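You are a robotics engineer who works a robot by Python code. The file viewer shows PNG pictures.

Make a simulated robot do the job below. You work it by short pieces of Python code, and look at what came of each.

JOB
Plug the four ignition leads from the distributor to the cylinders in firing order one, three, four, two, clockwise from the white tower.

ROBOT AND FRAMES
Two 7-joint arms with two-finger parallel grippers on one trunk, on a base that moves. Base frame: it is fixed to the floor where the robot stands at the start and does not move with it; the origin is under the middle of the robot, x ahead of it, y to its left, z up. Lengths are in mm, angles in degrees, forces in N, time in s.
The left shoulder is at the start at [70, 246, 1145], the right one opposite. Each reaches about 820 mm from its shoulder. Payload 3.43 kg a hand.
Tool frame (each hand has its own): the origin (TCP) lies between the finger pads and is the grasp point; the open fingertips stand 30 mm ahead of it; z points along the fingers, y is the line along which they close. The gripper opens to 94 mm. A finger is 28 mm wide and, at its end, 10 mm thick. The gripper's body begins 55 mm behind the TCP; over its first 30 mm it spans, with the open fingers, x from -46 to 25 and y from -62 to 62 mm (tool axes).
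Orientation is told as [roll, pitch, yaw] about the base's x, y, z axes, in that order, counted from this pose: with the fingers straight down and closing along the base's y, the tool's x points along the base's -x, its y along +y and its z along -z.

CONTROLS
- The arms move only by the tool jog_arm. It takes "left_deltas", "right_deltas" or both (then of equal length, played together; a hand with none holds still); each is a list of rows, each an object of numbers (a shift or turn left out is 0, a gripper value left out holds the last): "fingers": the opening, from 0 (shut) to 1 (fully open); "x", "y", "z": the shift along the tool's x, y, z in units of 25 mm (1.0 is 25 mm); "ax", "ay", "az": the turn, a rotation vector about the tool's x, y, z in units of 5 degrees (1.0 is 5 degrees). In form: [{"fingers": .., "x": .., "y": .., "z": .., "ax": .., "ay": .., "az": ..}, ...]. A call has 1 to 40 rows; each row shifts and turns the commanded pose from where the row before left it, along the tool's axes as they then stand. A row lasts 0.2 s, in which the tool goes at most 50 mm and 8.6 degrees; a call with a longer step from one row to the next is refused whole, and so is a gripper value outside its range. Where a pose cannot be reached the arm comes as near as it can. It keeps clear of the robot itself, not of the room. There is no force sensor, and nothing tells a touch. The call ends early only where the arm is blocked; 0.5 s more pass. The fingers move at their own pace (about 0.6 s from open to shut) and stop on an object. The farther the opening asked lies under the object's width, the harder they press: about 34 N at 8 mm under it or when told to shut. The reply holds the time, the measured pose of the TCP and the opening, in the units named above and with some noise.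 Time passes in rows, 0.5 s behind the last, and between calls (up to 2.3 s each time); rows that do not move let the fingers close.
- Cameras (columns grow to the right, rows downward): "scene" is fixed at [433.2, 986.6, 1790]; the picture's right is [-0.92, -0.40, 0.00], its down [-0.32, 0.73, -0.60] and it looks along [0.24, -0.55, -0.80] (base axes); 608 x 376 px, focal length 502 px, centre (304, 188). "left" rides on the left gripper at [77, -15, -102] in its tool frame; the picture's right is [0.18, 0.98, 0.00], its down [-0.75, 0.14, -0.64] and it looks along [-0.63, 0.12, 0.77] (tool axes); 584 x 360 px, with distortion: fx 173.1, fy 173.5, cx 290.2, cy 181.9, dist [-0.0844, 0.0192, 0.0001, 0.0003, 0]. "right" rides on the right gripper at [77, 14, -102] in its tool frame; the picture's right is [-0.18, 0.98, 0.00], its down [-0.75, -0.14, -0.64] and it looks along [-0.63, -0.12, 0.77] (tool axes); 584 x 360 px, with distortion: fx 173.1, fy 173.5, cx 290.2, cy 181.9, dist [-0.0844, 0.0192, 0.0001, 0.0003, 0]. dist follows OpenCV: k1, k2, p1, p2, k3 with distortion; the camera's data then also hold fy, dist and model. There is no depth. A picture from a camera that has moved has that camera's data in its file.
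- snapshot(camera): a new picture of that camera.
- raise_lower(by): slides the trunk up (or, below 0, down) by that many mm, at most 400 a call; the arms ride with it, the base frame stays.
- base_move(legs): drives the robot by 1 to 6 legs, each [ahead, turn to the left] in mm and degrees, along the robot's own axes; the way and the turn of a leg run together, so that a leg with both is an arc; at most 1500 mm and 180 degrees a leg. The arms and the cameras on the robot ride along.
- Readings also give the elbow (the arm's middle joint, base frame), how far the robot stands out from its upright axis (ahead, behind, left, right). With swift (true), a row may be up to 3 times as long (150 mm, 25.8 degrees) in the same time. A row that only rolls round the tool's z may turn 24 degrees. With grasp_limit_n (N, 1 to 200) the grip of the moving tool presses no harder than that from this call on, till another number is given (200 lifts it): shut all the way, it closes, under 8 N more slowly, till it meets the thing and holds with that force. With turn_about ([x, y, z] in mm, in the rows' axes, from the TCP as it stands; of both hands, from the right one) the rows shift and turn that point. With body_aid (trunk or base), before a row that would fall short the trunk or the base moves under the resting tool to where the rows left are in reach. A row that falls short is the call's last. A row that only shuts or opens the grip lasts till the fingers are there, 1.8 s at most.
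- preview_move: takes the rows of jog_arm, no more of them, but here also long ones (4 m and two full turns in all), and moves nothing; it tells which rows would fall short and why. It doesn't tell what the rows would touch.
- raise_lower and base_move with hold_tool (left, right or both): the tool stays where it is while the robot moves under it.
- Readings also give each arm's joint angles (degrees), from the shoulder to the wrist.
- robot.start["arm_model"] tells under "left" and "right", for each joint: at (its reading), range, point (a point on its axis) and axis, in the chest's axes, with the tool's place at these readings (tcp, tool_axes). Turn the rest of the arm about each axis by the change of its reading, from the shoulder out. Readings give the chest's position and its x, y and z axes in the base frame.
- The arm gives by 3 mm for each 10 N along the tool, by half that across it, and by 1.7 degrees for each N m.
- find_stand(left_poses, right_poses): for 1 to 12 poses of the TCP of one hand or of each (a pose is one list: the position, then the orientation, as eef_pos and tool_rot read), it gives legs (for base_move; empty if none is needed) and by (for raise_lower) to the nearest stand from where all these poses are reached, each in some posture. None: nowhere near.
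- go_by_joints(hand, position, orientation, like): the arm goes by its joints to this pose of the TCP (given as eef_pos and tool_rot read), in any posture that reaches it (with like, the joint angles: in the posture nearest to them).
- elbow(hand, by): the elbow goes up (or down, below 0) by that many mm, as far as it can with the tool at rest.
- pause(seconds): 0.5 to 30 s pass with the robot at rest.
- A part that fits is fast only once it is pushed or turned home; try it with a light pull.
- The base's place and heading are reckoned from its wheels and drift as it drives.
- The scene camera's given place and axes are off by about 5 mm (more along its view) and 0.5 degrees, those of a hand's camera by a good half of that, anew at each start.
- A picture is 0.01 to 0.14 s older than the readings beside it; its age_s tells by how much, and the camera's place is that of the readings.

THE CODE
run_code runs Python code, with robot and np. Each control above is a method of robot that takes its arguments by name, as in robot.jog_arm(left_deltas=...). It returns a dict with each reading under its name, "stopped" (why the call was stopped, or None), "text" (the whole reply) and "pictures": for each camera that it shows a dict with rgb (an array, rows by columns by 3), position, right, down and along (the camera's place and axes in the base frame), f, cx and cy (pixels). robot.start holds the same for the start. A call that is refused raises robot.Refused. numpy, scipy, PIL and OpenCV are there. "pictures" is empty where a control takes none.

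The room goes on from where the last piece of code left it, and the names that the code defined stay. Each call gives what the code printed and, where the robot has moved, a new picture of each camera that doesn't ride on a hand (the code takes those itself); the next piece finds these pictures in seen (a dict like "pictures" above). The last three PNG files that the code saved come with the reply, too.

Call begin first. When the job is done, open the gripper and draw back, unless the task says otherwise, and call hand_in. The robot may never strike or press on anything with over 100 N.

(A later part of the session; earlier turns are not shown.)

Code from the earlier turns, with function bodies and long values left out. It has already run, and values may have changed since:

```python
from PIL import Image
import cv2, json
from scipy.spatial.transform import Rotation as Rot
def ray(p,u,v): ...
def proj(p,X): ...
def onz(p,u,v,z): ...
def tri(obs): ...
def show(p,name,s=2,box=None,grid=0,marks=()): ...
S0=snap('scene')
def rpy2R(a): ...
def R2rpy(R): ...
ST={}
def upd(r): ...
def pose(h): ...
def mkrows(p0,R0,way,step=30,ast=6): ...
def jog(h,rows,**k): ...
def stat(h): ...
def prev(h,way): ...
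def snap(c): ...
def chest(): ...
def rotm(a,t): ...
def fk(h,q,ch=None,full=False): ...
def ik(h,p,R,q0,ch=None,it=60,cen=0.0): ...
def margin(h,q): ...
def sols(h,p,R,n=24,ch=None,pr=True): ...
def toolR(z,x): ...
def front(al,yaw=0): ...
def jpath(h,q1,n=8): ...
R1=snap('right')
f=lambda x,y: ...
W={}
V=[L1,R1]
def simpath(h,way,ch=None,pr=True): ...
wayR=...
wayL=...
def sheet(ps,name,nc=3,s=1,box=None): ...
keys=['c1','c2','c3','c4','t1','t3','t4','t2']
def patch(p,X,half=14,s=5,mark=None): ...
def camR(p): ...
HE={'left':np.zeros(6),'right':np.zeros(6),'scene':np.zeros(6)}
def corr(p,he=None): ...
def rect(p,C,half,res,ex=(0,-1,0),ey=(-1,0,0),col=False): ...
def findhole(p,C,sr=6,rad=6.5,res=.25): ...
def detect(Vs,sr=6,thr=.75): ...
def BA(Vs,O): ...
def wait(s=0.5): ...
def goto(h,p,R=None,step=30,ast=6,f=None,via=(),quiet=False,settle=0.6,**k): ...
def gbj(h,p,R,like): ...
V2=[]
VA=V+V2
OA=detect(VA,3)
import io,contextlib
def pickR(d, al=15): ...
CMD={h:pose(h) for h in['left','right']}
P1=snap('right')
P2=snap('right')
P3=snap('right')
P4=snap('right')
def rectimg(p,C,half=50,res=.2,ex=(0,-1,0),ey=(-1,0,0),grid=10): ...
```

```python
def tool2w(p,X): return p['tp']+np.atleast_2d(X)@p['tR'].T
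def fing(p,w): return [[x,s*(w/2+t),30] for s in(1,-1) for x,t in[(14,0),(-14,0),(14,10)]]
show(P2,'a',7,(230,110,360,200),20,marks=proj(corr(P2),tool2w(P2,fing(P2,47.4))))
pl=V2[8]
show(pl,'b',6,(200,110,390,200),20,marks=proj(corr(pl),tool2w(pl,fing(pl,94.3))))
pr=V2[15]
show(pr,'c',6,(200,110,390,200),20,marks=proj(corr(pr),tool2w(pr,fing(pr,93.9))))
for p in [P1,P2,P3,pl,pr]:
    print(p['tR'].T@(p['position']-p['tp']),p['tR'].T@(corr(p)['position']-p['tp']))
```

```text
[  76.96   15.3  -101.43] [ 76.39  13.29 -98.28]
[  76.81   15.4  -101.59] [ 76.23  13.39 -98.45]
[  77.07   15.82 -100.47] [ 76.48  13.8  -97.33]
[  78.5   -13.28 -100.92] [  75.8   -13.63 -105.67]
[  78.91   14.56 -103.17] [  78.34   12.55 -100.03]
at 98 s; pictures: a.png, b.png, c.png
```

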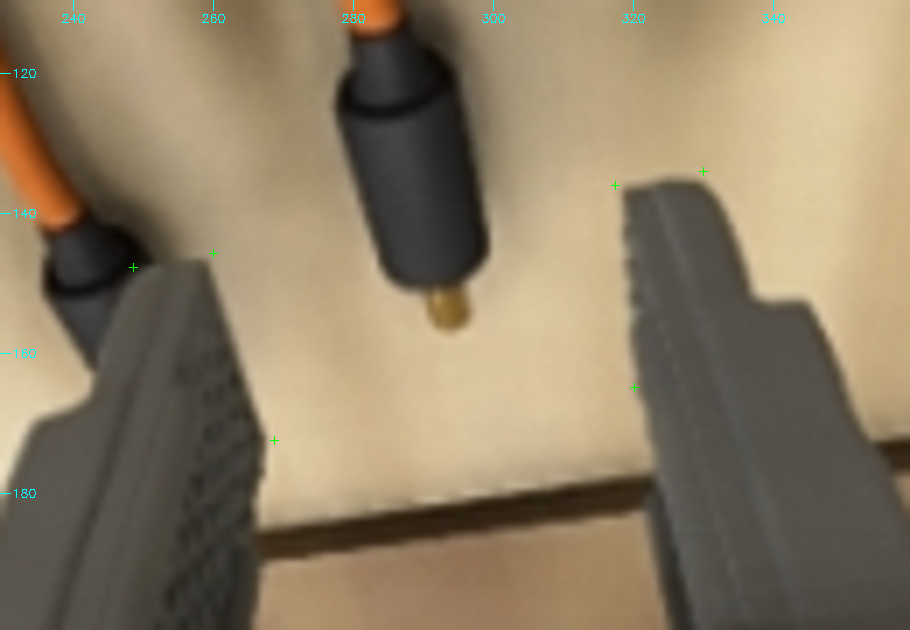

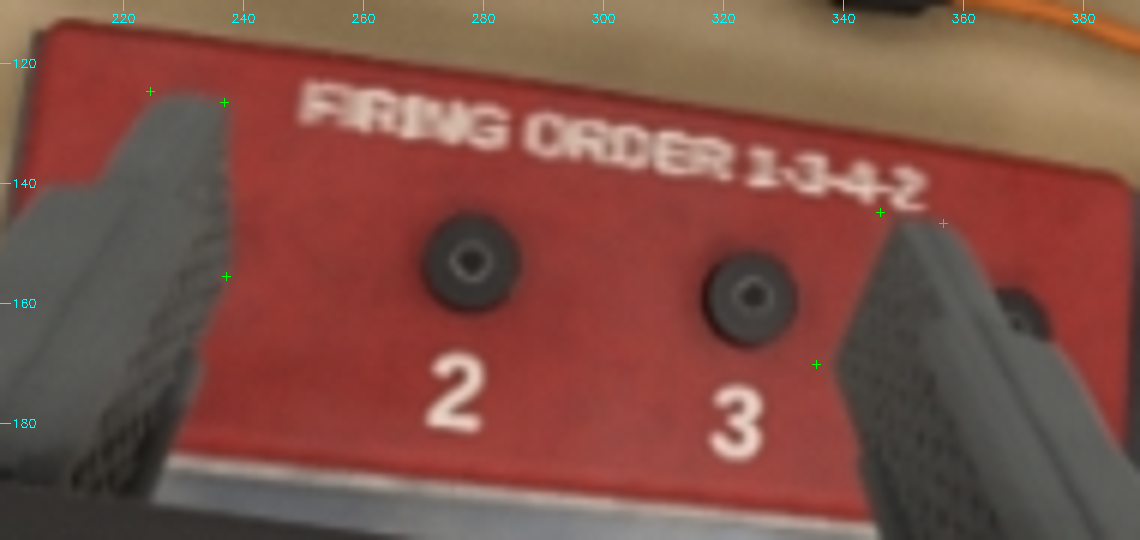

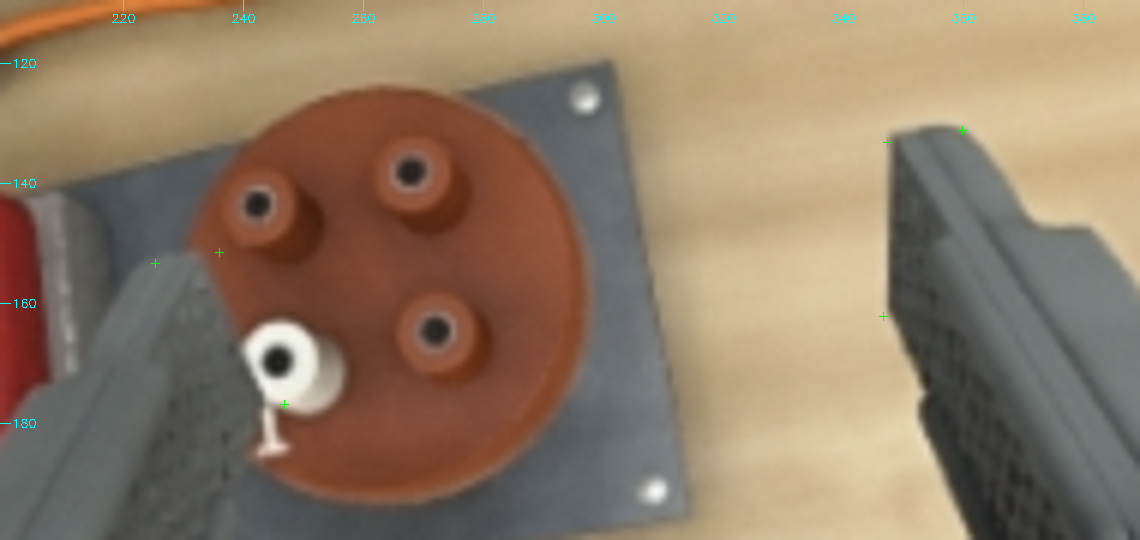

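```python
for h in['left','right']:
    ps=[p for p in V2+[P1,P2,P3,P4] if p['cam']==h]
    A=np.vstack([np.hstack([p['tR'],np.eye(3)]) for p in ps]);b=np.concatenate([p['position']-p['tp'] for p in ps])
    x=np.linalg.lstsq(A,b,rcond=None)[0];print(h,x);print((b-A@x).reshape(-1,3).T)
    Rm=[Rot.from_matrix(p['tR'].T@camR(p)) for p in ps];m=Rot.concatenate(Rm).mean()
    print(np.array([np.degrees((r*m.inv()).as_rotvec()) for r in Rm]).T)
```

```text
left [  78.84  -15.21 -102.34    0.82   -1.05   -1.38]
[[-0.03 -0.37 -0.17 -0.5   0.12 -0.74  1.07  0.68 -0.05]
 [ 1.22 -1.17 -0.44  0.07 -0.74  1.63  0.54 -0.23 -0.88]
 [ 0.48 -0.47 -1.24 -0.55  1.1   1.23 -0.99  0.31  0.13]]
[[-0.1   0.15 -0.03  0.09  0.04  0.02 -0.1   0.05 -0.11]
 [ 0.02  0.01 -0.08 -0.02  0.07  0.04  0.03 -0.   -0.06]
 [ 0.03 -0.06 -0.03 -0.1  -0.02  0.06 -0.02 -0.01  0.15]]
right [  77.15   15.43 -101.17    0.13    0.26    0.52]
[[-0.05 -1.33  0.28  0.78 -0.29  0.17 -0.31 -0.26 -0.16  0.25  0.93]
 [ 0.95 -0.3  -0.08 -0.87 -0.28  0.31  0.61 -0.38 -0.48 -0.11  0.64]
 [-0.41  0.47  0.64 -0.44  0.12 -1.99  2.14 -0.22 -0.02 -1.21  0.93]]
[[ 0.   -0.33  0.07 -0.13  0.2  -0.05  0.07  0.02  0.04  0.12 -0.02]
 [-0.11  0.03 -0.11  0.01  0.04  0.1   0.08  0.02 -0.01 -0.13  0.08]
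 [-0.11  0.15  0.05  0.01  0.04  0.03 -0.08  0.06 -0.02 -0.09 -0.05]]
at 98 s; pictures: none, as the robot has not moved
```

```python
MNT={}
for h in['left','right']:
    ps=[p for p in V2+[P1,P2,P3,P4] if p['cam']==h]
    MNT[h]=(np.array([77,-15 if h=='left' else 14.3,-102.]),Rot.concatenate([Rot.from_matrix(p['tR'].T@camR(p)) for p in ps]).mean().as_matrix())
def withpose(p,tp,tR):
    q=dict(p);t,R=MNT[p['cam']];q['position']=np.array(tp)+tR@t;q['right'],q['down'],q['along']=(tR@R).T;return q
cm=wayL[::-1][1:]+[wayL[-1]]+wayR[::-1][1:]+[wayR[-1]]
O2=detect(V2,3)
HE0=dict(HE);W0=dict(W)
for name,Vs in [('pic',V2),('read',[withpose(p,p['tp'],p['tR']) for p in V2]),('cmd',[withpose(p,*c) for p,c in zip(V2,cm)])]:
    s=io.StringIO()
    with contextlib.redirect_stdout(s): BA(Vs,O2)
    e=np.array([proj(corr(Vs[vi]),W[k])-uv for vi,k,uv,_ in O2])
    print(name,np.sqrt((e**2).mean()),s.getvalue().split('\n')[0],W['t1'],W['c1'])
HE.update(HE0);W.update(W0)
```

```text
pic 0.41650389730509824 n 82 med 0.3466069256059222 HE {'left': array([-0.57,  4.52, -1.32,  0.03, -0.33,  0.27]), 'right': array([-3.85, -1.34,  2.86,  0.14,  0.38,  0.04])} [865.47 322.77 939.07] [874.22 680.45 926.41]
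read 0.5104479743448727 n 82 med 0.473705922689186 HE {'left': array([-1.23,  1.69, -2.93, -0.6 , -0.25,  0.13]), 'right': array([ 1.19, -2.28,  2.64,  0.1 , -0.29, -0.17])} [865.12 320.73 938.52] [872.36 682.17 927.26]
cmd 0.5208702208300952 n 82 med 0.48437644841615 HE {'left': array([-2.51,  3.78, -0.31,  0.19, -0.01,  0.23]), 'right': array([-1.68, -2.43,  0.21, -0.42, -0.05, -0.02])} [864.94 322.21 938.1 ] [873.17 682.02 926.74]
at 98 s; pictures: none, as the robot has not moved
```

```python
ZT=855.7;AL=15
def grasp_pose(front_xy,d,back=18,clear=0.7,al=AL):
    d=np.array([d[0],d[1],0.]);d/=np.linalg.norm(d);R=pickR(d,al)
    tip=np.array([front_xy[0],front_xy[1],ZT+clear+14*np.sin(np.radians(al))])-back*d
    return tip-30*R[:,2],R
gp,gR=grasp_pose([768.6,112],[0.04,-1])
goto('right',gp+[0,0,30],gR,f=0.38)
goto('right',gp,gR,step=8)
P5=snap('right');show(P5,'a',7,(220,100,360,210),20)
sheet([rectimg(P5,[770,125,864])],'b',1)
```

```text
right [767.6 137.7 919. ] err [-0.77  1.16 -0.3 ] [ 0.3   0.11 -0.22] w 35.4 q [117.  39.  38.  99.  76.  78. -60.]
right [767.6 137.7 889. ] err [-1.37  2.36 -1.1 ] [ 0.3   0.11 -0.22] w 35.4 q [112.  38.  38.  97.  75.  75. -58.]
at 104 s; pictures: scene, a.png, b.png
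```

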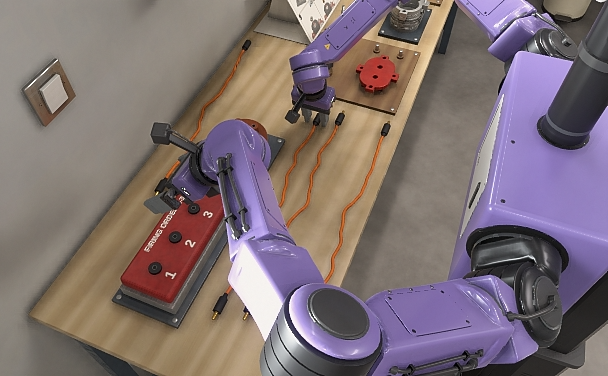

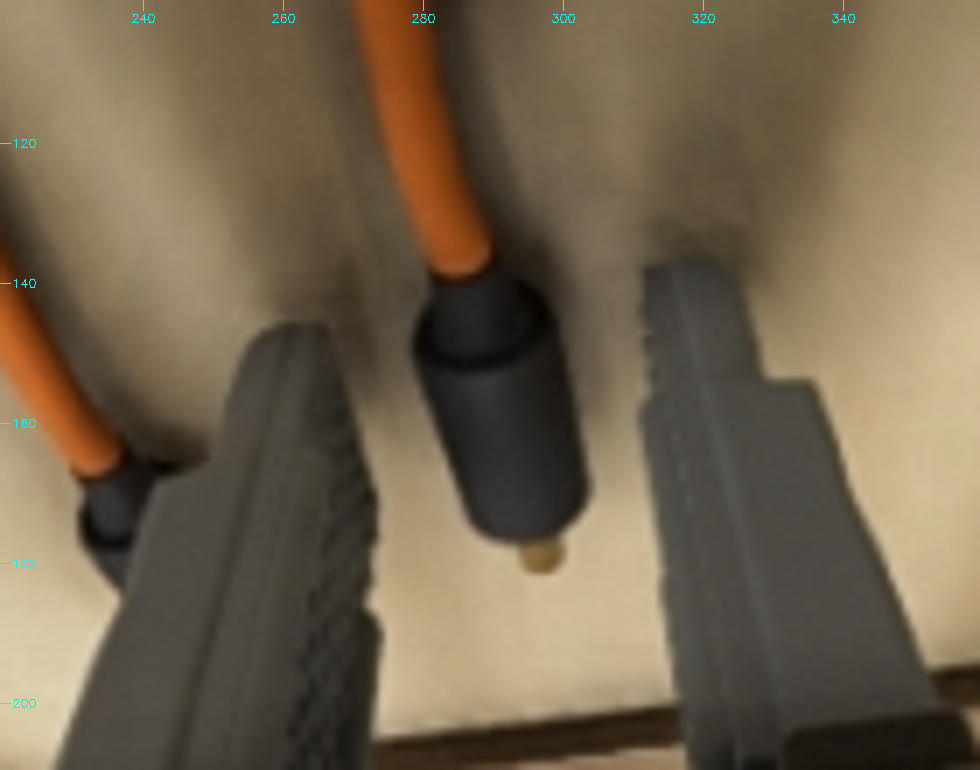

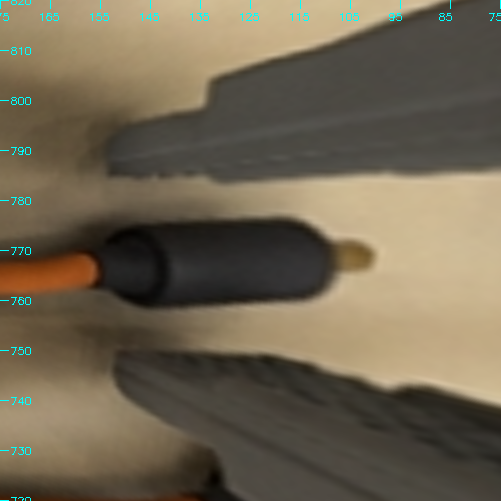

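```python
def grip(h,f,n=1,**k):
    r=jog(h,[dict(fingers=float(f))]+[{}]*n,**k);wait(.5);print(h,'width',ST[h+'_grip_width'])
grip('right',0)
P6=snap('right')
goto('right',gp+[0,5,40],gR,step=10)
P7=snap('right')
sheet([P6,P7],'a',2,6,(235,105,345,205))
```

```text
right width 16.3
right [767.6 142.7 929. ] err [-0.67  2.06  0.6 ] [ 0.3   0.11 -0.22] w 16.3 q [118.  39.  38. 100.  76.  79. -61.]
at 107 s; pictures: scene, a.png
```

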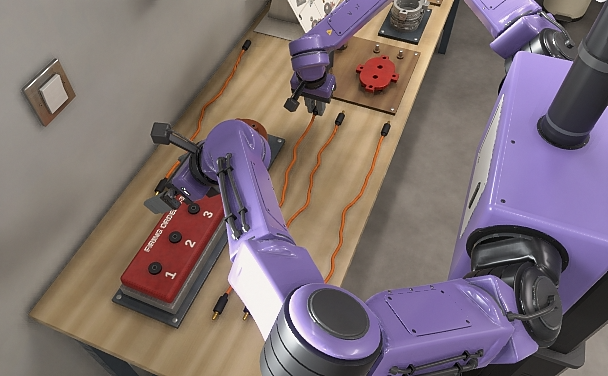

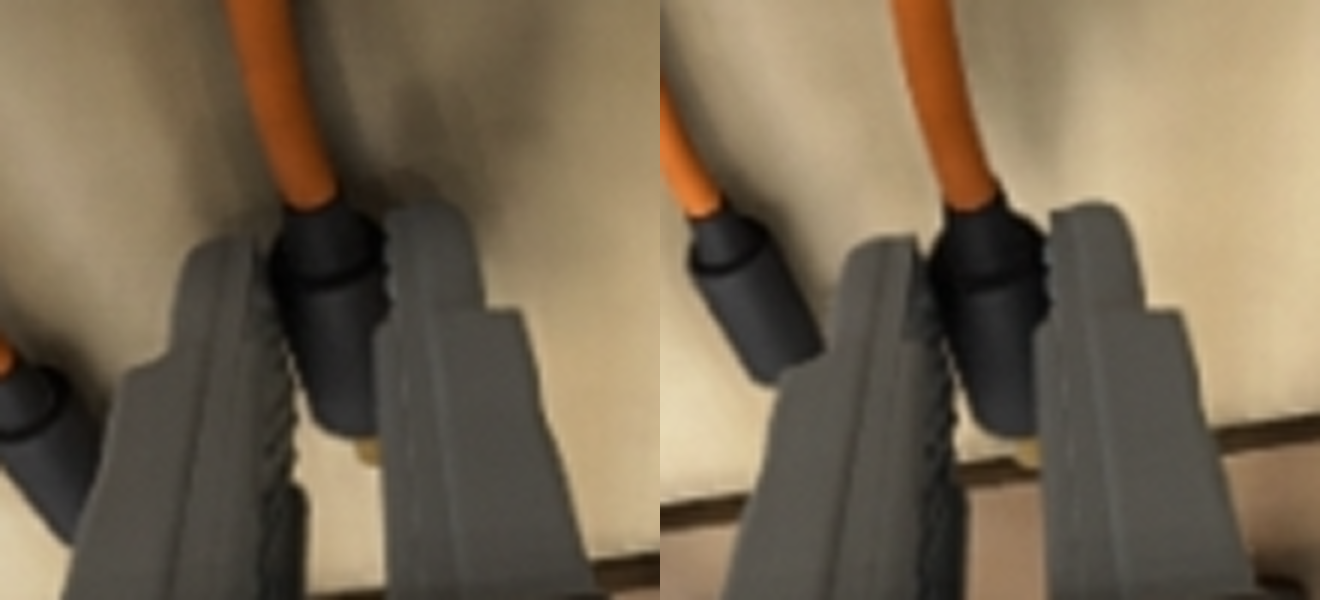

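```python
TIP={}
TIP['right']=gR.T@(np.array([769.2,97,864])-gp-[-1,1.8,0]);print(TIP)
def at_tip(h,X,R): return np.array(X,float)-R@TIP[h]
goto('left',[800,700,1130],front(45,0))
Ri=front(15,92)
way=[([772,165,1010],gR),([820,230,1040],front(60,92)),(at_tip('right',W['t1']+[0,0,40],Ri),Ri)]
if simpath('right',way): goto('right',*way[-1],via=way[:-1],step=20,ast=4)
P=snap('right');show(P,'a',2.5,grid=50);P=snap('left');show(P,'b',2.5,grid=50)
```

```text
{'right': array([-34.69,   0.93,  35.18])}
left [ 800.  700. 1130.] err [ 2.  -0.7 -1.3] [ 0.14  0.1  -0.16] w 94.3 q [140.  61.  44. 117.  56.  59.  42.]
[ 772.  165. 1010.] True 43 [126.  38.  42. 100.  78.  90. -67.] el [ 544.    4. 1325.]
[ 820.  230. 1040.] True 47 [107.  50.  67.  86. 106.  77. -85.] el [ 540.  -39. 1250.]
[ 865.  297. 1021.] True 27 [  72.   42.   97.   64.  137.   76. -116.] el [ 563.   -3. 1134.]
right [ 865.4  297.1 1021.5] err [-0.63  0.59 -0.76] [ 0.1  -0.07 -0.39] w 16.3 q [  79.   42.   86.   64.  147.   74. -119.]
at 116 s; pictures: scene, a.png, b.png
```

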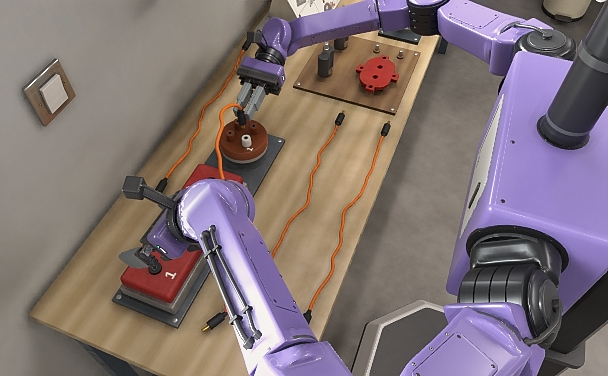

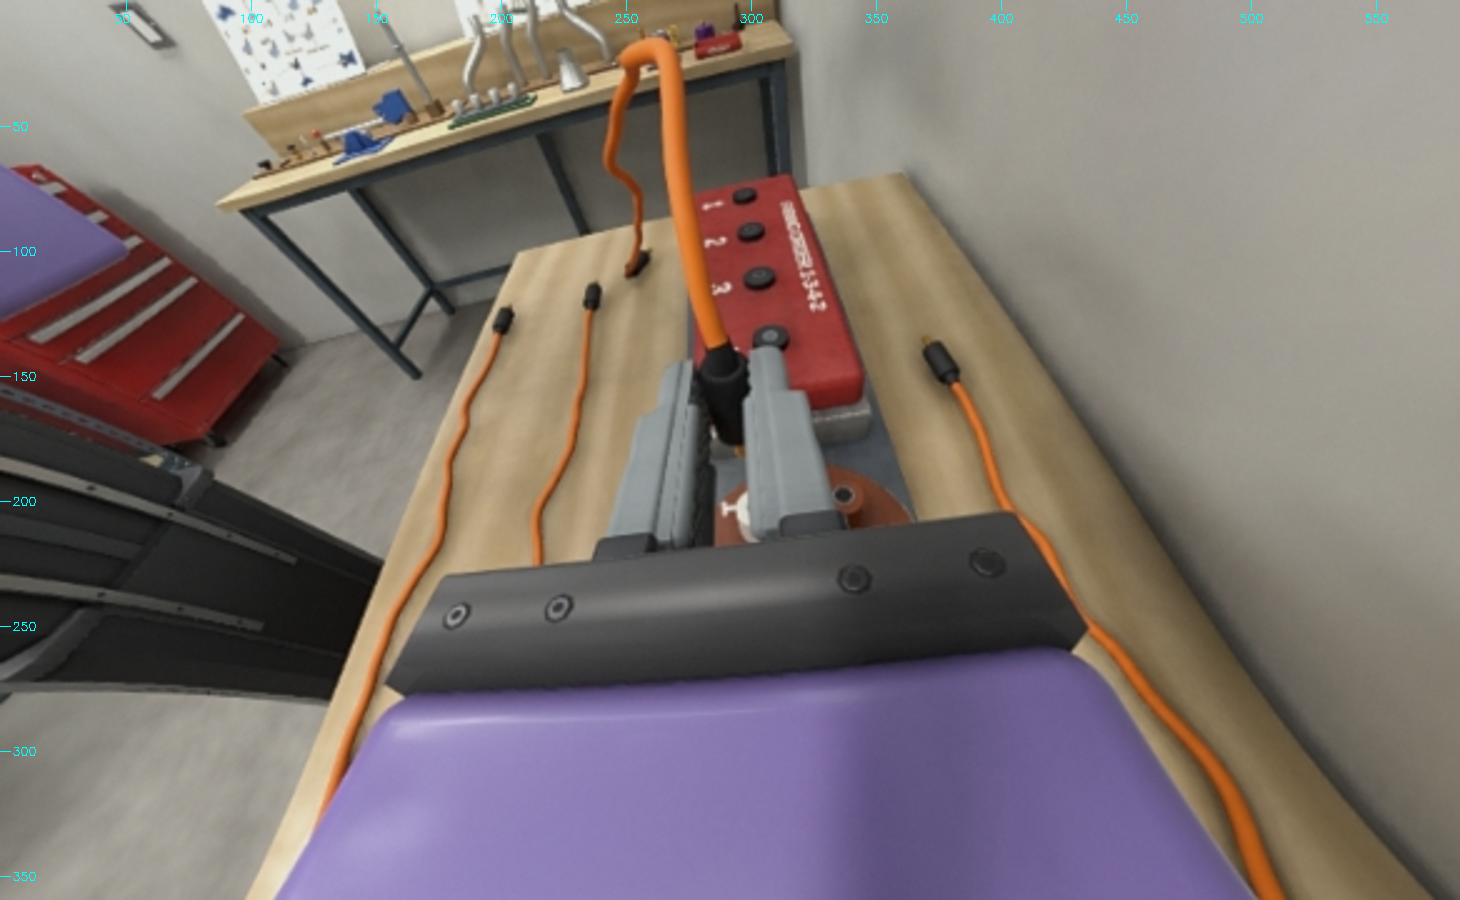

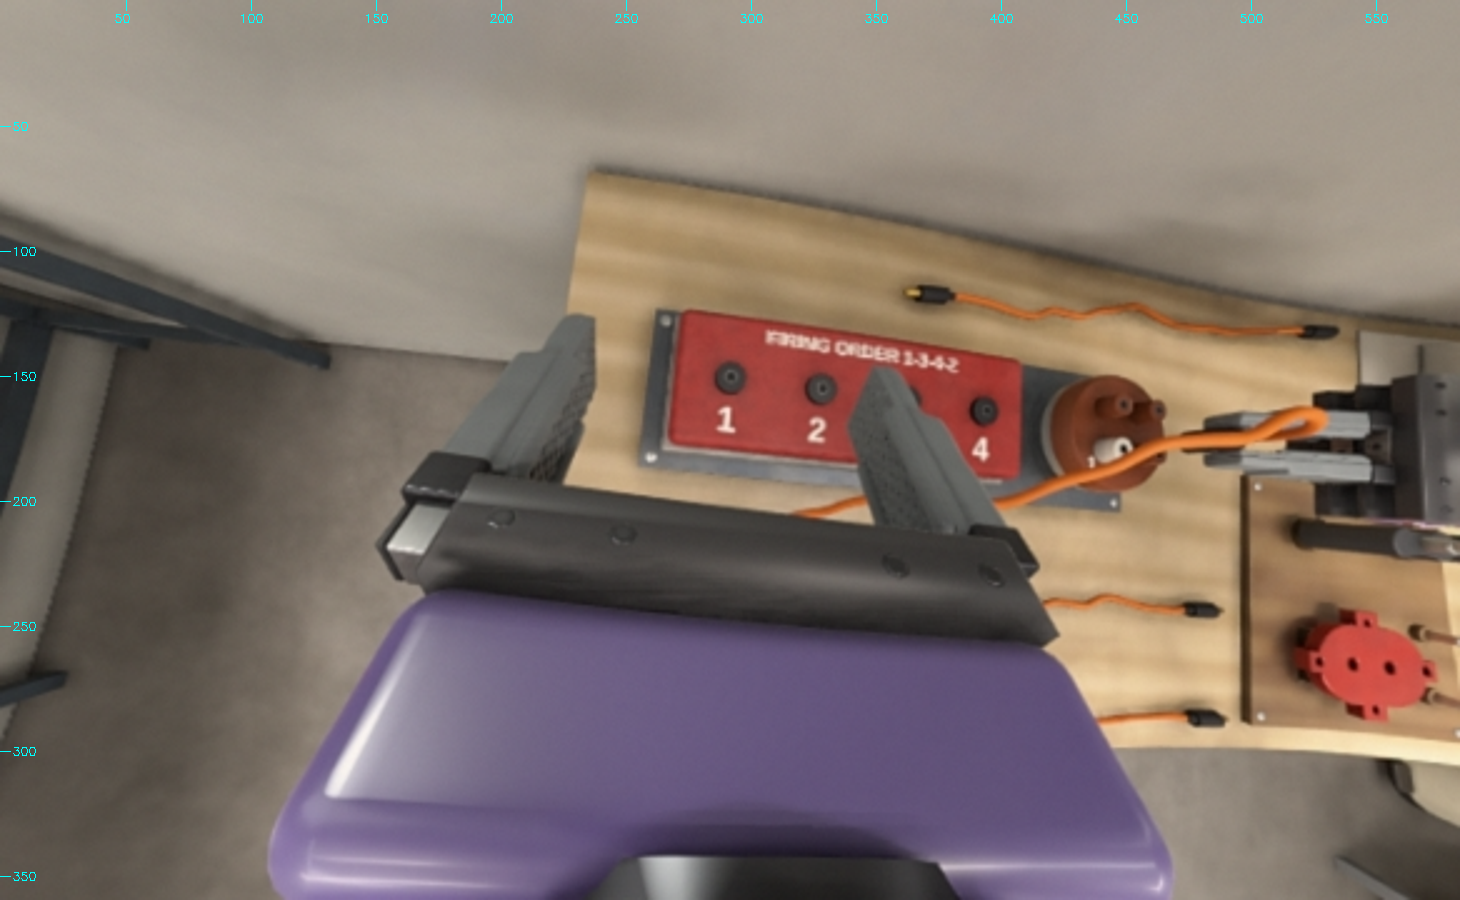

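```python
goto('right',at_tip('right',W['t1']+[0,0,10],Ri),Ri,step=10)
way=[([680,640,1100],front(40,0)),([690,400,1020],front(30,0)),([755,335,925],front(22,0))]
simpath('left',way); prev('left',way)
```

```text
right [865.4 297.1 991.5] err [-1.53  2.49 -0.76] [ 0.2  -0.07  0.21] w 16.3 q [  73.   40.   89.   60.  144.   76. -122.]
[ 680.  640. 1100.] False 0 [136.  75.  48. 144.  27.  77.  57.] el [ 362.  926. 1263.]
[ 690.  400. 1020.] False 0 [107.  10.  62. 124.   1. 106.  90.] el [ 576.  688. 1280.]
[755. 335. 925.] True 19 [ 87.  -4.  58.  94. -15. 102.  90.] el [ 585.  620. 1174.]
left hand would fall short: row 1, 2 (row 1: joint 4 at its end (1 is at the shoulder); short by 17.0 mm and 1.0 degrees; another posture of the arm reaches the last pose; with body_aid the robot looks for a place from which the rows are in reach)
at 118 s; pictures: scene
```

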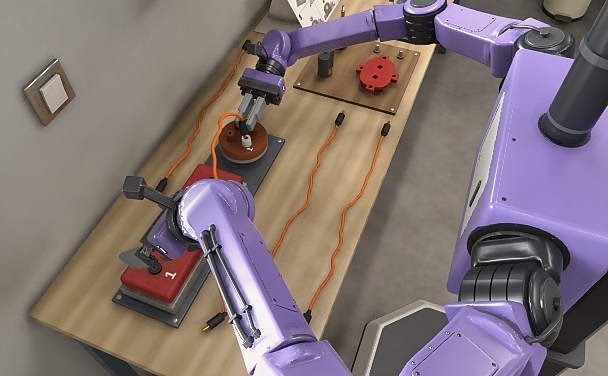

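```python
from scipy import ndimage as ndi
def omask(p):
    h=cv2.cvtColor(p['rgb'],cv2.COLOR_RGB2HSV)
    return (h[...,0]>=8)&(h[...,0]<=17)&(h[...,1]>150)&(h[...,2]>130)
def carve(ps,need=None,box=((540,1120),(-120,840),(855,1250)),res=6,tol=5):
    g=np.stack(np.meshgrid(*[np.arange(a,b,res) for a,b in box],indexing='ij'),-1).reshape(-1,3).astype(float)
    cnt=np.zeros(len(g),int)
    for p in ps:
        pc=corr(p);D=ndi.distance_transform_edt(~omask(p));z=(g-pc['position'])@pc['along']
        with np.errstate(all='ignore'): uv=proj(pc,g)
        rr=np.linalg.norm(g-pc['position'],axis=1)
        ok=(z>0.35*rr)&(uv[:,0]>0)&(uv[:,1]>0)&(uv[:,0]<D.shape[1]-1)&(uv[:,1]<D.shape[0]-1)
        d=np.full(len(g),1e9);d[ok]=D[np.round(uv[ok,1]).astype(int),np.round(uv[ok,0]).astype(int)]*z[ok]/p['f']
        cnt+=d<(tol if p['cam']!='scene' else tol+3)
    return g[cnt>=(need or len(ps))]
import matplotlib
matplotlib.use('Agg');import matplotlib.pyplot as plt
def plotc(G,name='c'):
    fig,ax=plt.subplots(2,1,figsize=(10,10))
    s=ax[0].scatter(G[:,1],G[:,0],c=G[:,2],s=6,cmap='jet');plt.colorbar(s,ax=ax[0]);ax[1].scatter(G[:,1],G[:,2],c=G[:,0],s=6,cmap='jet')
    for k in keys: ax[0].plot(W[k][1],W[k][0],'ko');ax[1].plot(W[k][1],W[k][2],'ko')
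    for a in ax:a.set_xlim(840,-120);a.set_aspect('equal');a.grid()
    ax[0].set_ylim(540,1120);ax[1].set_ylim(850,1250);fig.savefig(name+'.png',dpi=90);plt.close(fig)
Pa,Pb,Pc=snap('left'),snap('right'),snap('scene')
plotc(carve([Pa,Pb,Pc]));plotc(carve([Pa,Pb]),'d')
show(Pb,'a',7,(230,110,380,220),20)
```

```text
Traceback (most recent call last):
  File "code26", line 17, in <module>
    import matplotlib
ModuleNotFoundError: No module named 'matplotlib'
at 118 s; pictures: none, as the robot has not moved
```

```python
def plotc(G,name='c'):
    a=np.full((1000,980,3),255,np.uint8)
    top=lambda X:(int(850-X[1]),int(1130-X[0]));side=lambda X:(int(850-X[1]),int(990-(X[2]-850)))
    for y in range(-100,841,100): cv2.line(a,(850-y,0),(850-y,1000),(220,220,220));cv2.putText(a,str(y),(850-y,600),0,.4,(0,0,0))
    for x in range(600,1101,100): cv2.line(a,(0,1130-x),(980,1130-x),(220,220,220));cv2.putText(a,str(x),(0,1130-x),0,.4,(0,0,0))
    for z in range(850,1201,50): cv2.line(a,(0,990-z+850),(980,990-z+850),(220,220,220));cv2.putText(a,str(z),(0,990-z+850),0,.4,(0,0,0))
    jet=lambda t:tuple(int(v) for v in cv2.applyColorMap(np.uint8([[np.clip(t,0,1)*255]]),cv2.COLORMAP_JET)[0,0][::-1])
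    for X in G[np.argsort(G[:,2])]:
        c=jet((X[2]-855)/330);cv2.circle(a,top(X),2,c,-1);cv2.circle(a,side(X),2,jet((X[0]-600)/500),-1)
    for k in keys: cv2.circle(a,top(W[k]),6,(0,0,0),1);cv2.circle(a,side(W[k]),6,(0,0,0),1)
    Image.fromarray(a).save(name+'.png')
Pa,Pb,Pc=snap('left'),snap('right'),snap('scene')
plotc(carve([Pa,Pb],tol=4),'d')
show(Pb,'a',7,(230,110,380,220),20)
```

```text
at 118 s; pictures: d.png, a.png
```

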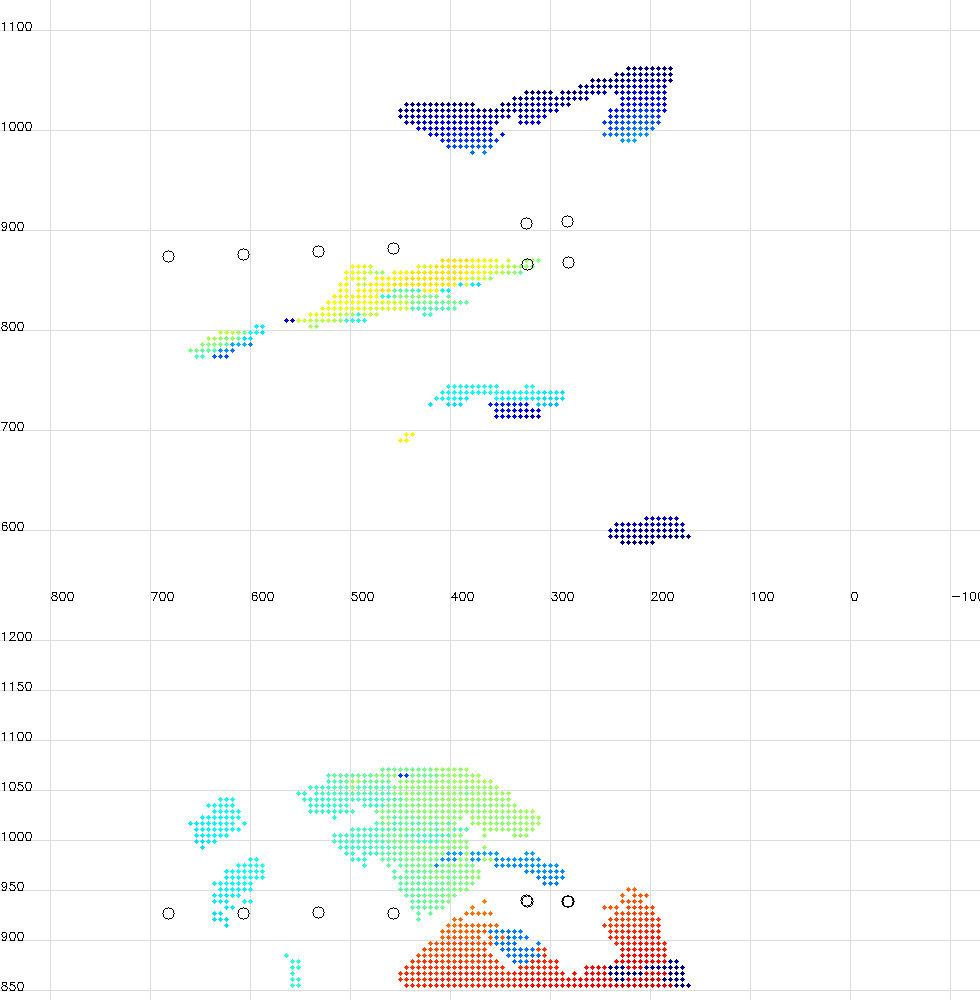

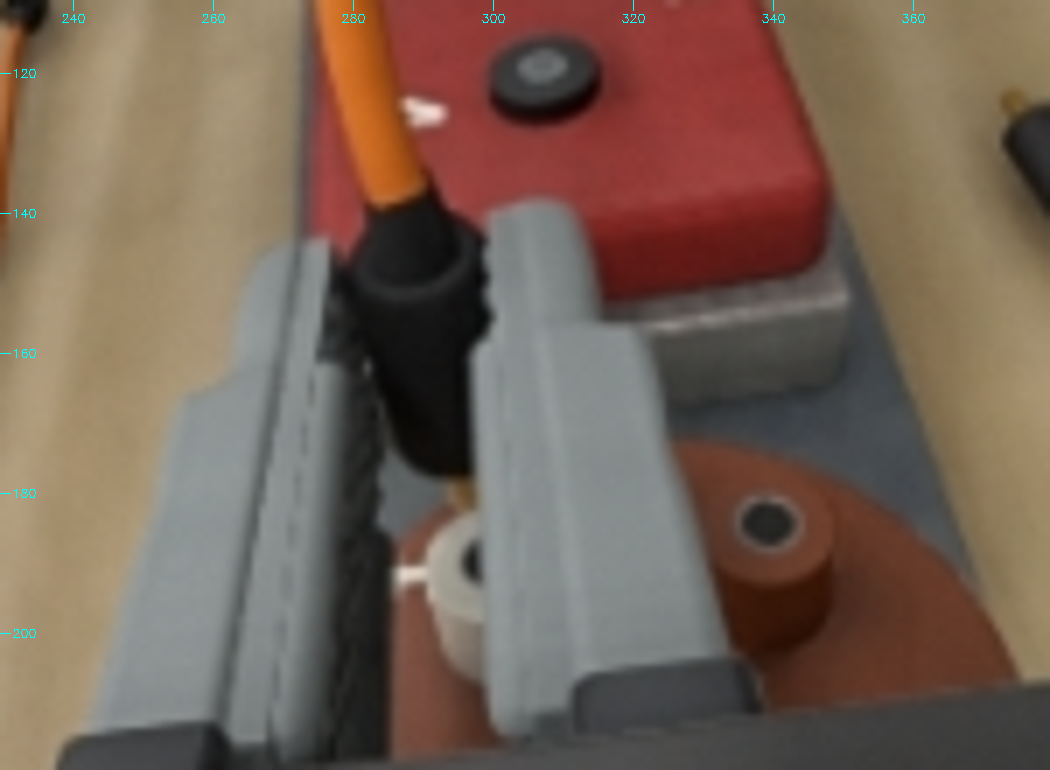

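```python
way=[([770,520,1140],front(55,0)),([735,390,1050],front(42,0)),([755,340,925],front(22,0))]
if simpath('left',way): goto('left',*way[-1],via=way[:-1],step=25,ast=4)
Pa=snap('left');show(Pa,'a',2.5,grid=50)
def tipw(h):
    p,R=CMD[h];return p+R@TIP[h]
def vplane(p,C,half=30,res=.1,up=10):
    # picture rectified onto the vertical plane through C that faces the camera
    pc=corr(p);d=np.array(C)-pc['position'];d[2]=0;d/=np.linalg.norm(d);ex=np.array([d[1],-d[0],0])
    a=rect(pc,np.array(C)+[0,0,up],half,res,ex,(0,0,-1),True).copy();n=a.shape[0]
    for g in np.arange(-half,half+1,5):
        i=int(round((g+half)/res))
        cv2.line(a,(i,n-8),(i,n),(0,255,255),1);cv2.putText(a,'%d'%g,(i-8,n-12),0,.35,(0,255,255),1)
        cv2.line(a,(0,i),(8,i),(0,255,255),1);cv2.putText(a,'%d'%(up-g),(10,i+4),0,.35,(0,255,255),1)
    for y in range(0,n,8): a[y,n//2]=(0,255,0)
    print('right in picture =',ex,'cam',pc['position'])
    return a
sheet([vplane(Pa,W['t1'],30,.08,20),vplane(snap('right'),W['t1'],30,.08,20)],'b',2)
```

```text
[ 770.  520. 1140.] True 26 [129.  35.  64. 113.  62.  77.  54.] el [ 493.  804. 1355.]
[ 735.  390. 1050.] True 28 [116.  11.  64. 113.  32.  85.  86.] el [ 560.  691. 1323.]
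[755. 340. 925.] True 14 [ 95.  -9.  51.  95.  -6.  98. 100.] el [ 584.  598. 1210.]
left [755. 340. 925.] err [-1.3 -0.2 -1.3] [ 0.41 -0.1  -0.08] w 94.3 q [104. -17.  43.  95.   6.  92. 112.]
right in picture = [-0.17 -0.99  0.  ] cam [ 685.19  352.86 1033.06]
right in picture = [0.99 0.14 0.  ] cam [ 879.69  223.61 1090.93]
at 123 s; pictures: scene, a.png, b.png
```

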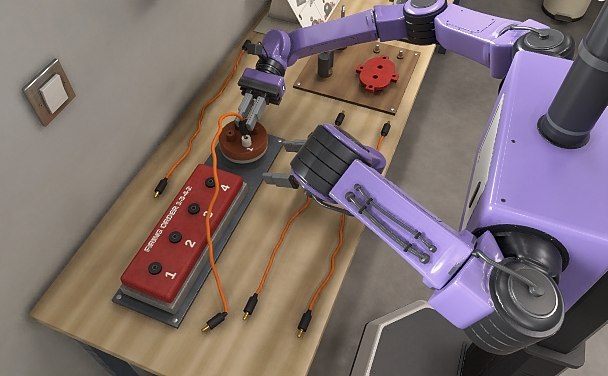

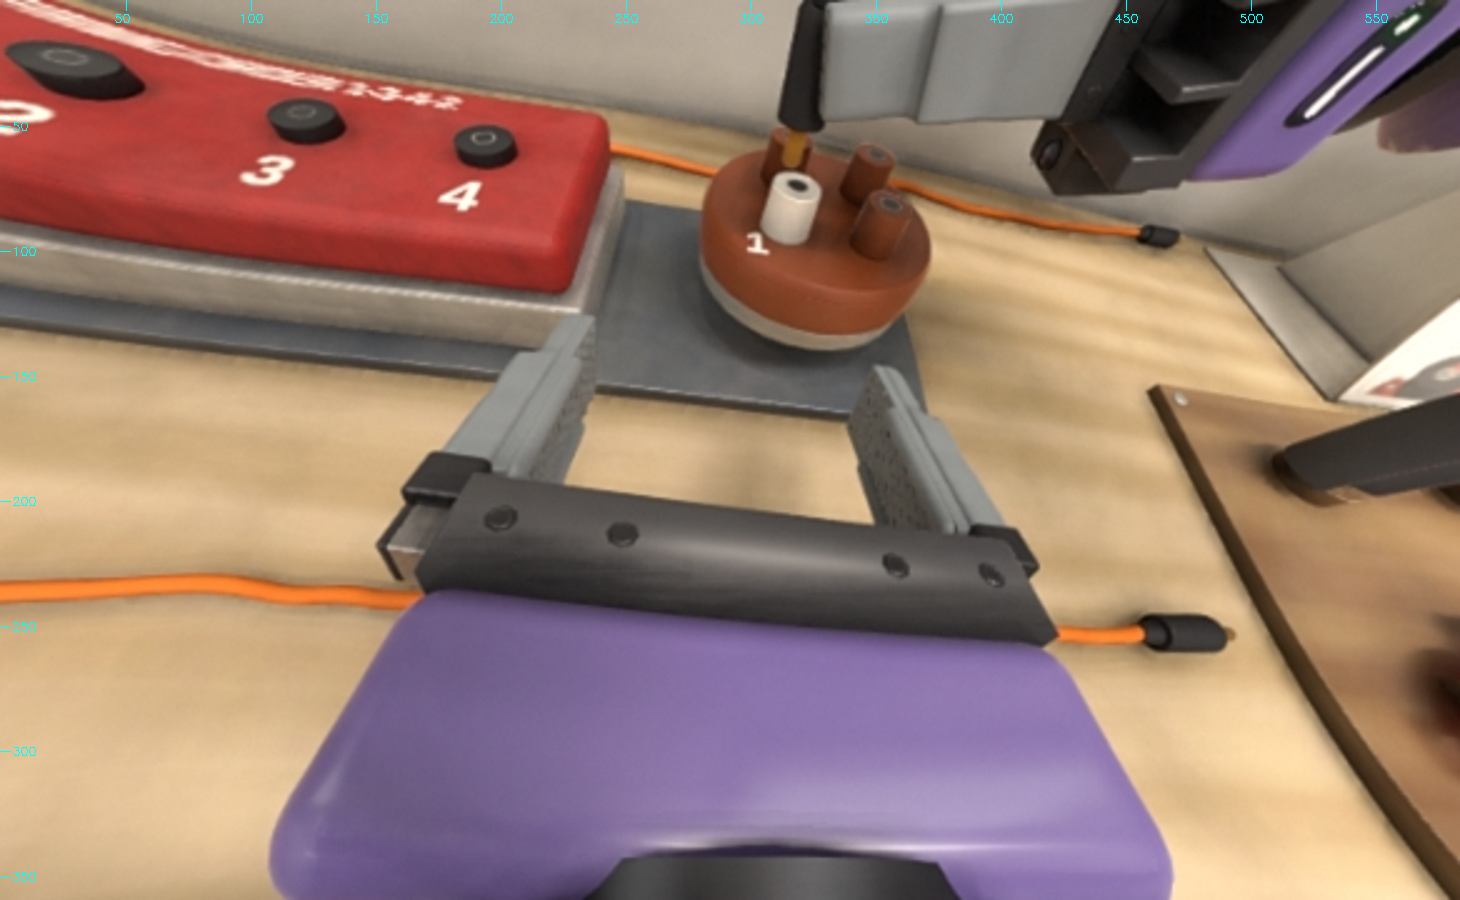

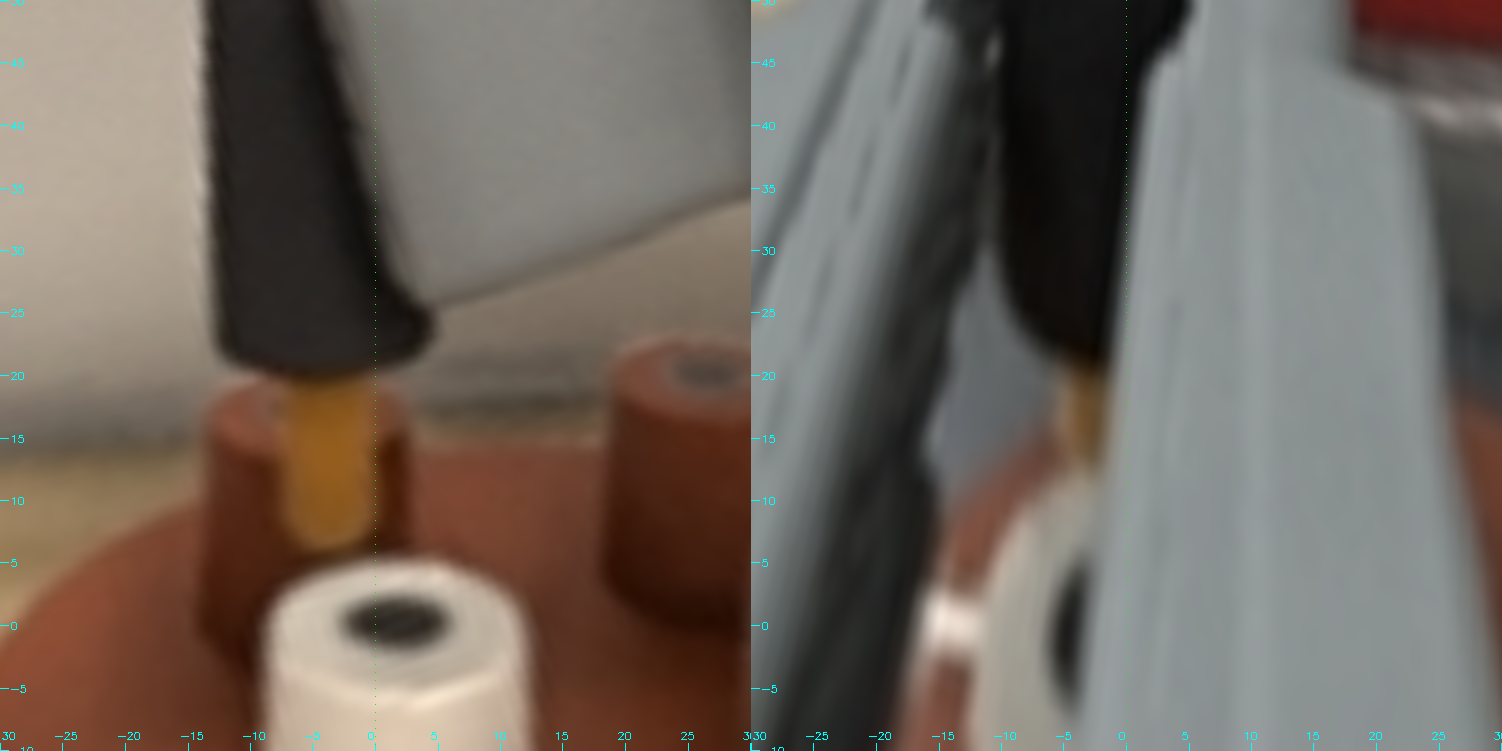

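```python
def nudge(h,d,rv=(0,0,0),**k):
    # shift the pin tip by d and turn the hand about the tip by rv (degrees, base axes)
    p,R=CMD[h];X=p+R@TIP[h]+np.array(d,float);R2=Rot.from_rotvec(np.radians(rv)).as_matrix()@R
    k.setdefault('step',4)
    return goto(h,X-R2@TIP[h],R2,**k)
def look(T,name='b',half=24,up=14,cams=('left','right')):
    global Pa,Pb
    Pa,Pb=snap(cams[0]),snap(cams[1]);sheet([vplane(Pa,T,half,half/360,up),vplane(Pb,T,half,half/360,up)],name,2)
nudge('right',[0.2,-5.4,-3],[2,0,0])
look(W['t1'],half=25,up=15)
```

```text
right [865.6 290.2 987.6] err [ 0.37  1.06 -1.26] [0.1  0.14 0.19] w 16.3 q [  72.   40.   90.   58.  145.   78. -125.]
right in picture = [-0.17 -0.99  0.  ] cam [ 685.19  352.86 1032.96]
right in picture = [0.99 0.15 0.  ] cam [ 882.38  213.36 1083.24]
at 125 s; pictures: scene, b.png
```

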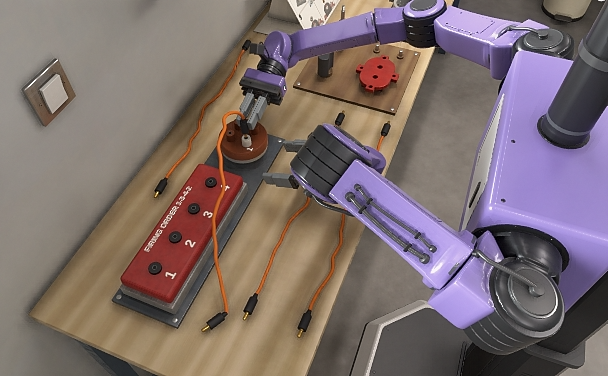

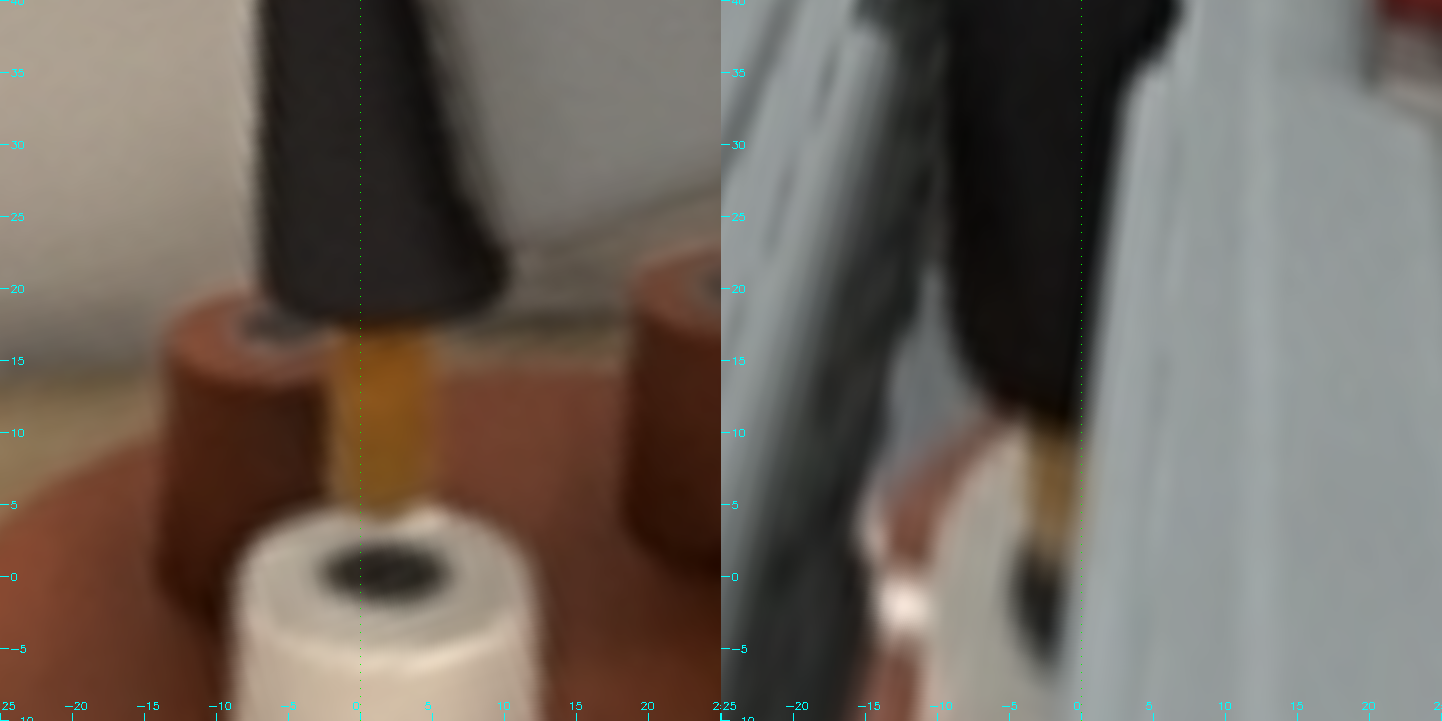

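```python
nudge('right',[0,0,-12],step=2)
look(W['t1'],half=25,up=15)
```

```text
right [865.6 290.2 975.6] err [-0.53  1.86  1.14] [ 0.21 -0.12 -0.08] w 16.3 q [  71.   39.   90.   57.  145.   78. -126.]
right in picture = [-0.17 -0.99  0.  ] cam [ 685.29  352.76 1032.96]
right in picture = [0.99 0.14 0.  ] cam [ 880.59  213.17 1073.44]
at 127 s; pictures: scene, b.png
```

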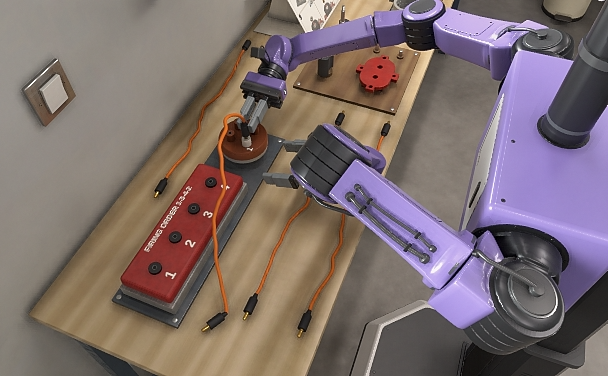

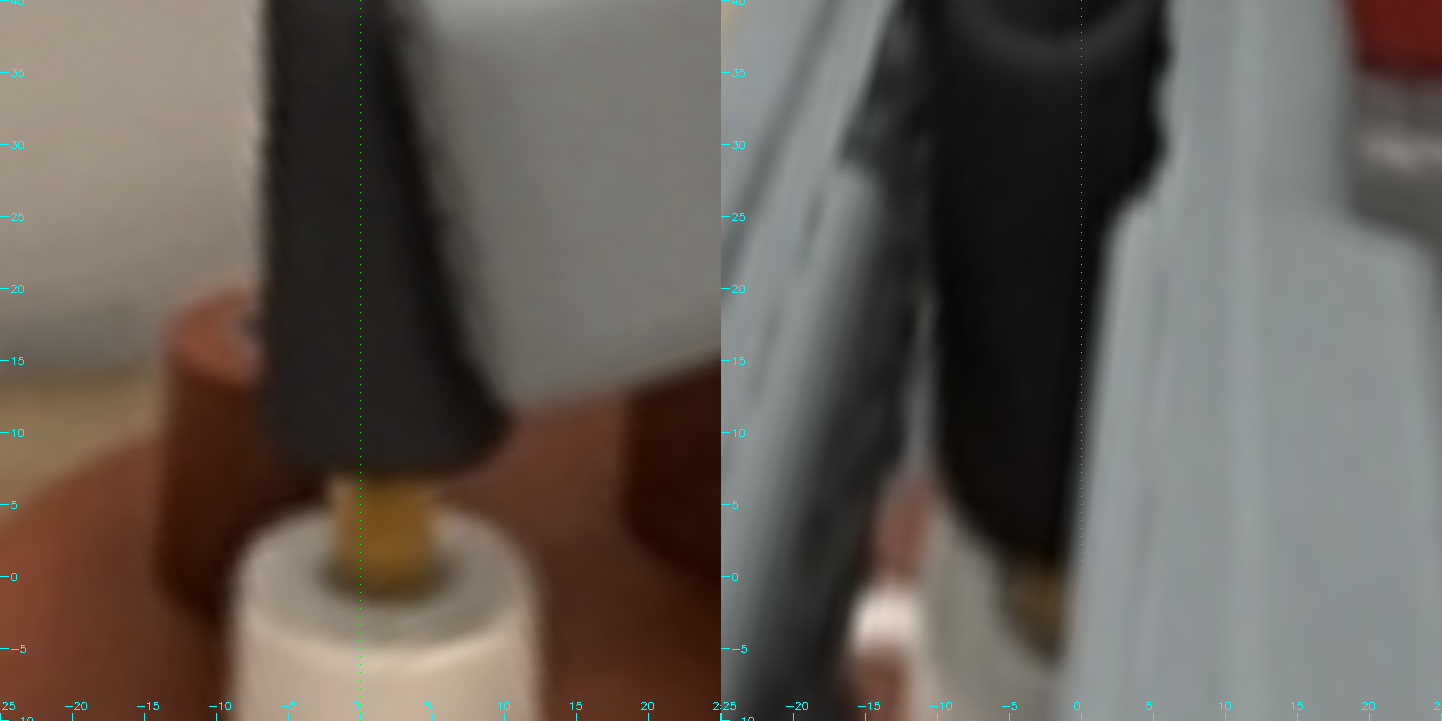

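```python
ims=[]
for dz in (-4,-4,-3):
    nudge('right',[0,0,dz],step=1.5)
    ims.append(vplane(snap('left'),W['t1'],25,.1,15))
sheet(ims,'b',3)
```

```text
right [865.6 290.2 971.6] err [0.27 1.56 2.14] [ 0.21 -0.12 -0.08] w 16.3 q [  71.   39.   90.   57.  145.   79. -127.]
right in picture = [-0.17 -0.99  0.  ] cam [ 685.29  352.76 1032.96]
right [865.6 290.2 967.6] err [0.17 0.66 4.54] [ 0.61 -0.17 -0.17] w 16.3 q [  70.   38.   90.   56.  145.   79. -128.]
right in picture = [-0.17 -0.99  0.  ] cam [ 684.79  352.86 1033.16]
right [865.6 290.2 964.6] err [-0.13  2.26  7.14] [ 0.81 -0.11 -0.17] w 16.3 q [  70.   38.   90.   55.  145.   80. -128.]
right in picture = [-0.17 -0.99  0.  ] cam [ 683.19  353.64 1032.55]
at 131 s; pictures: scene, b.png
```

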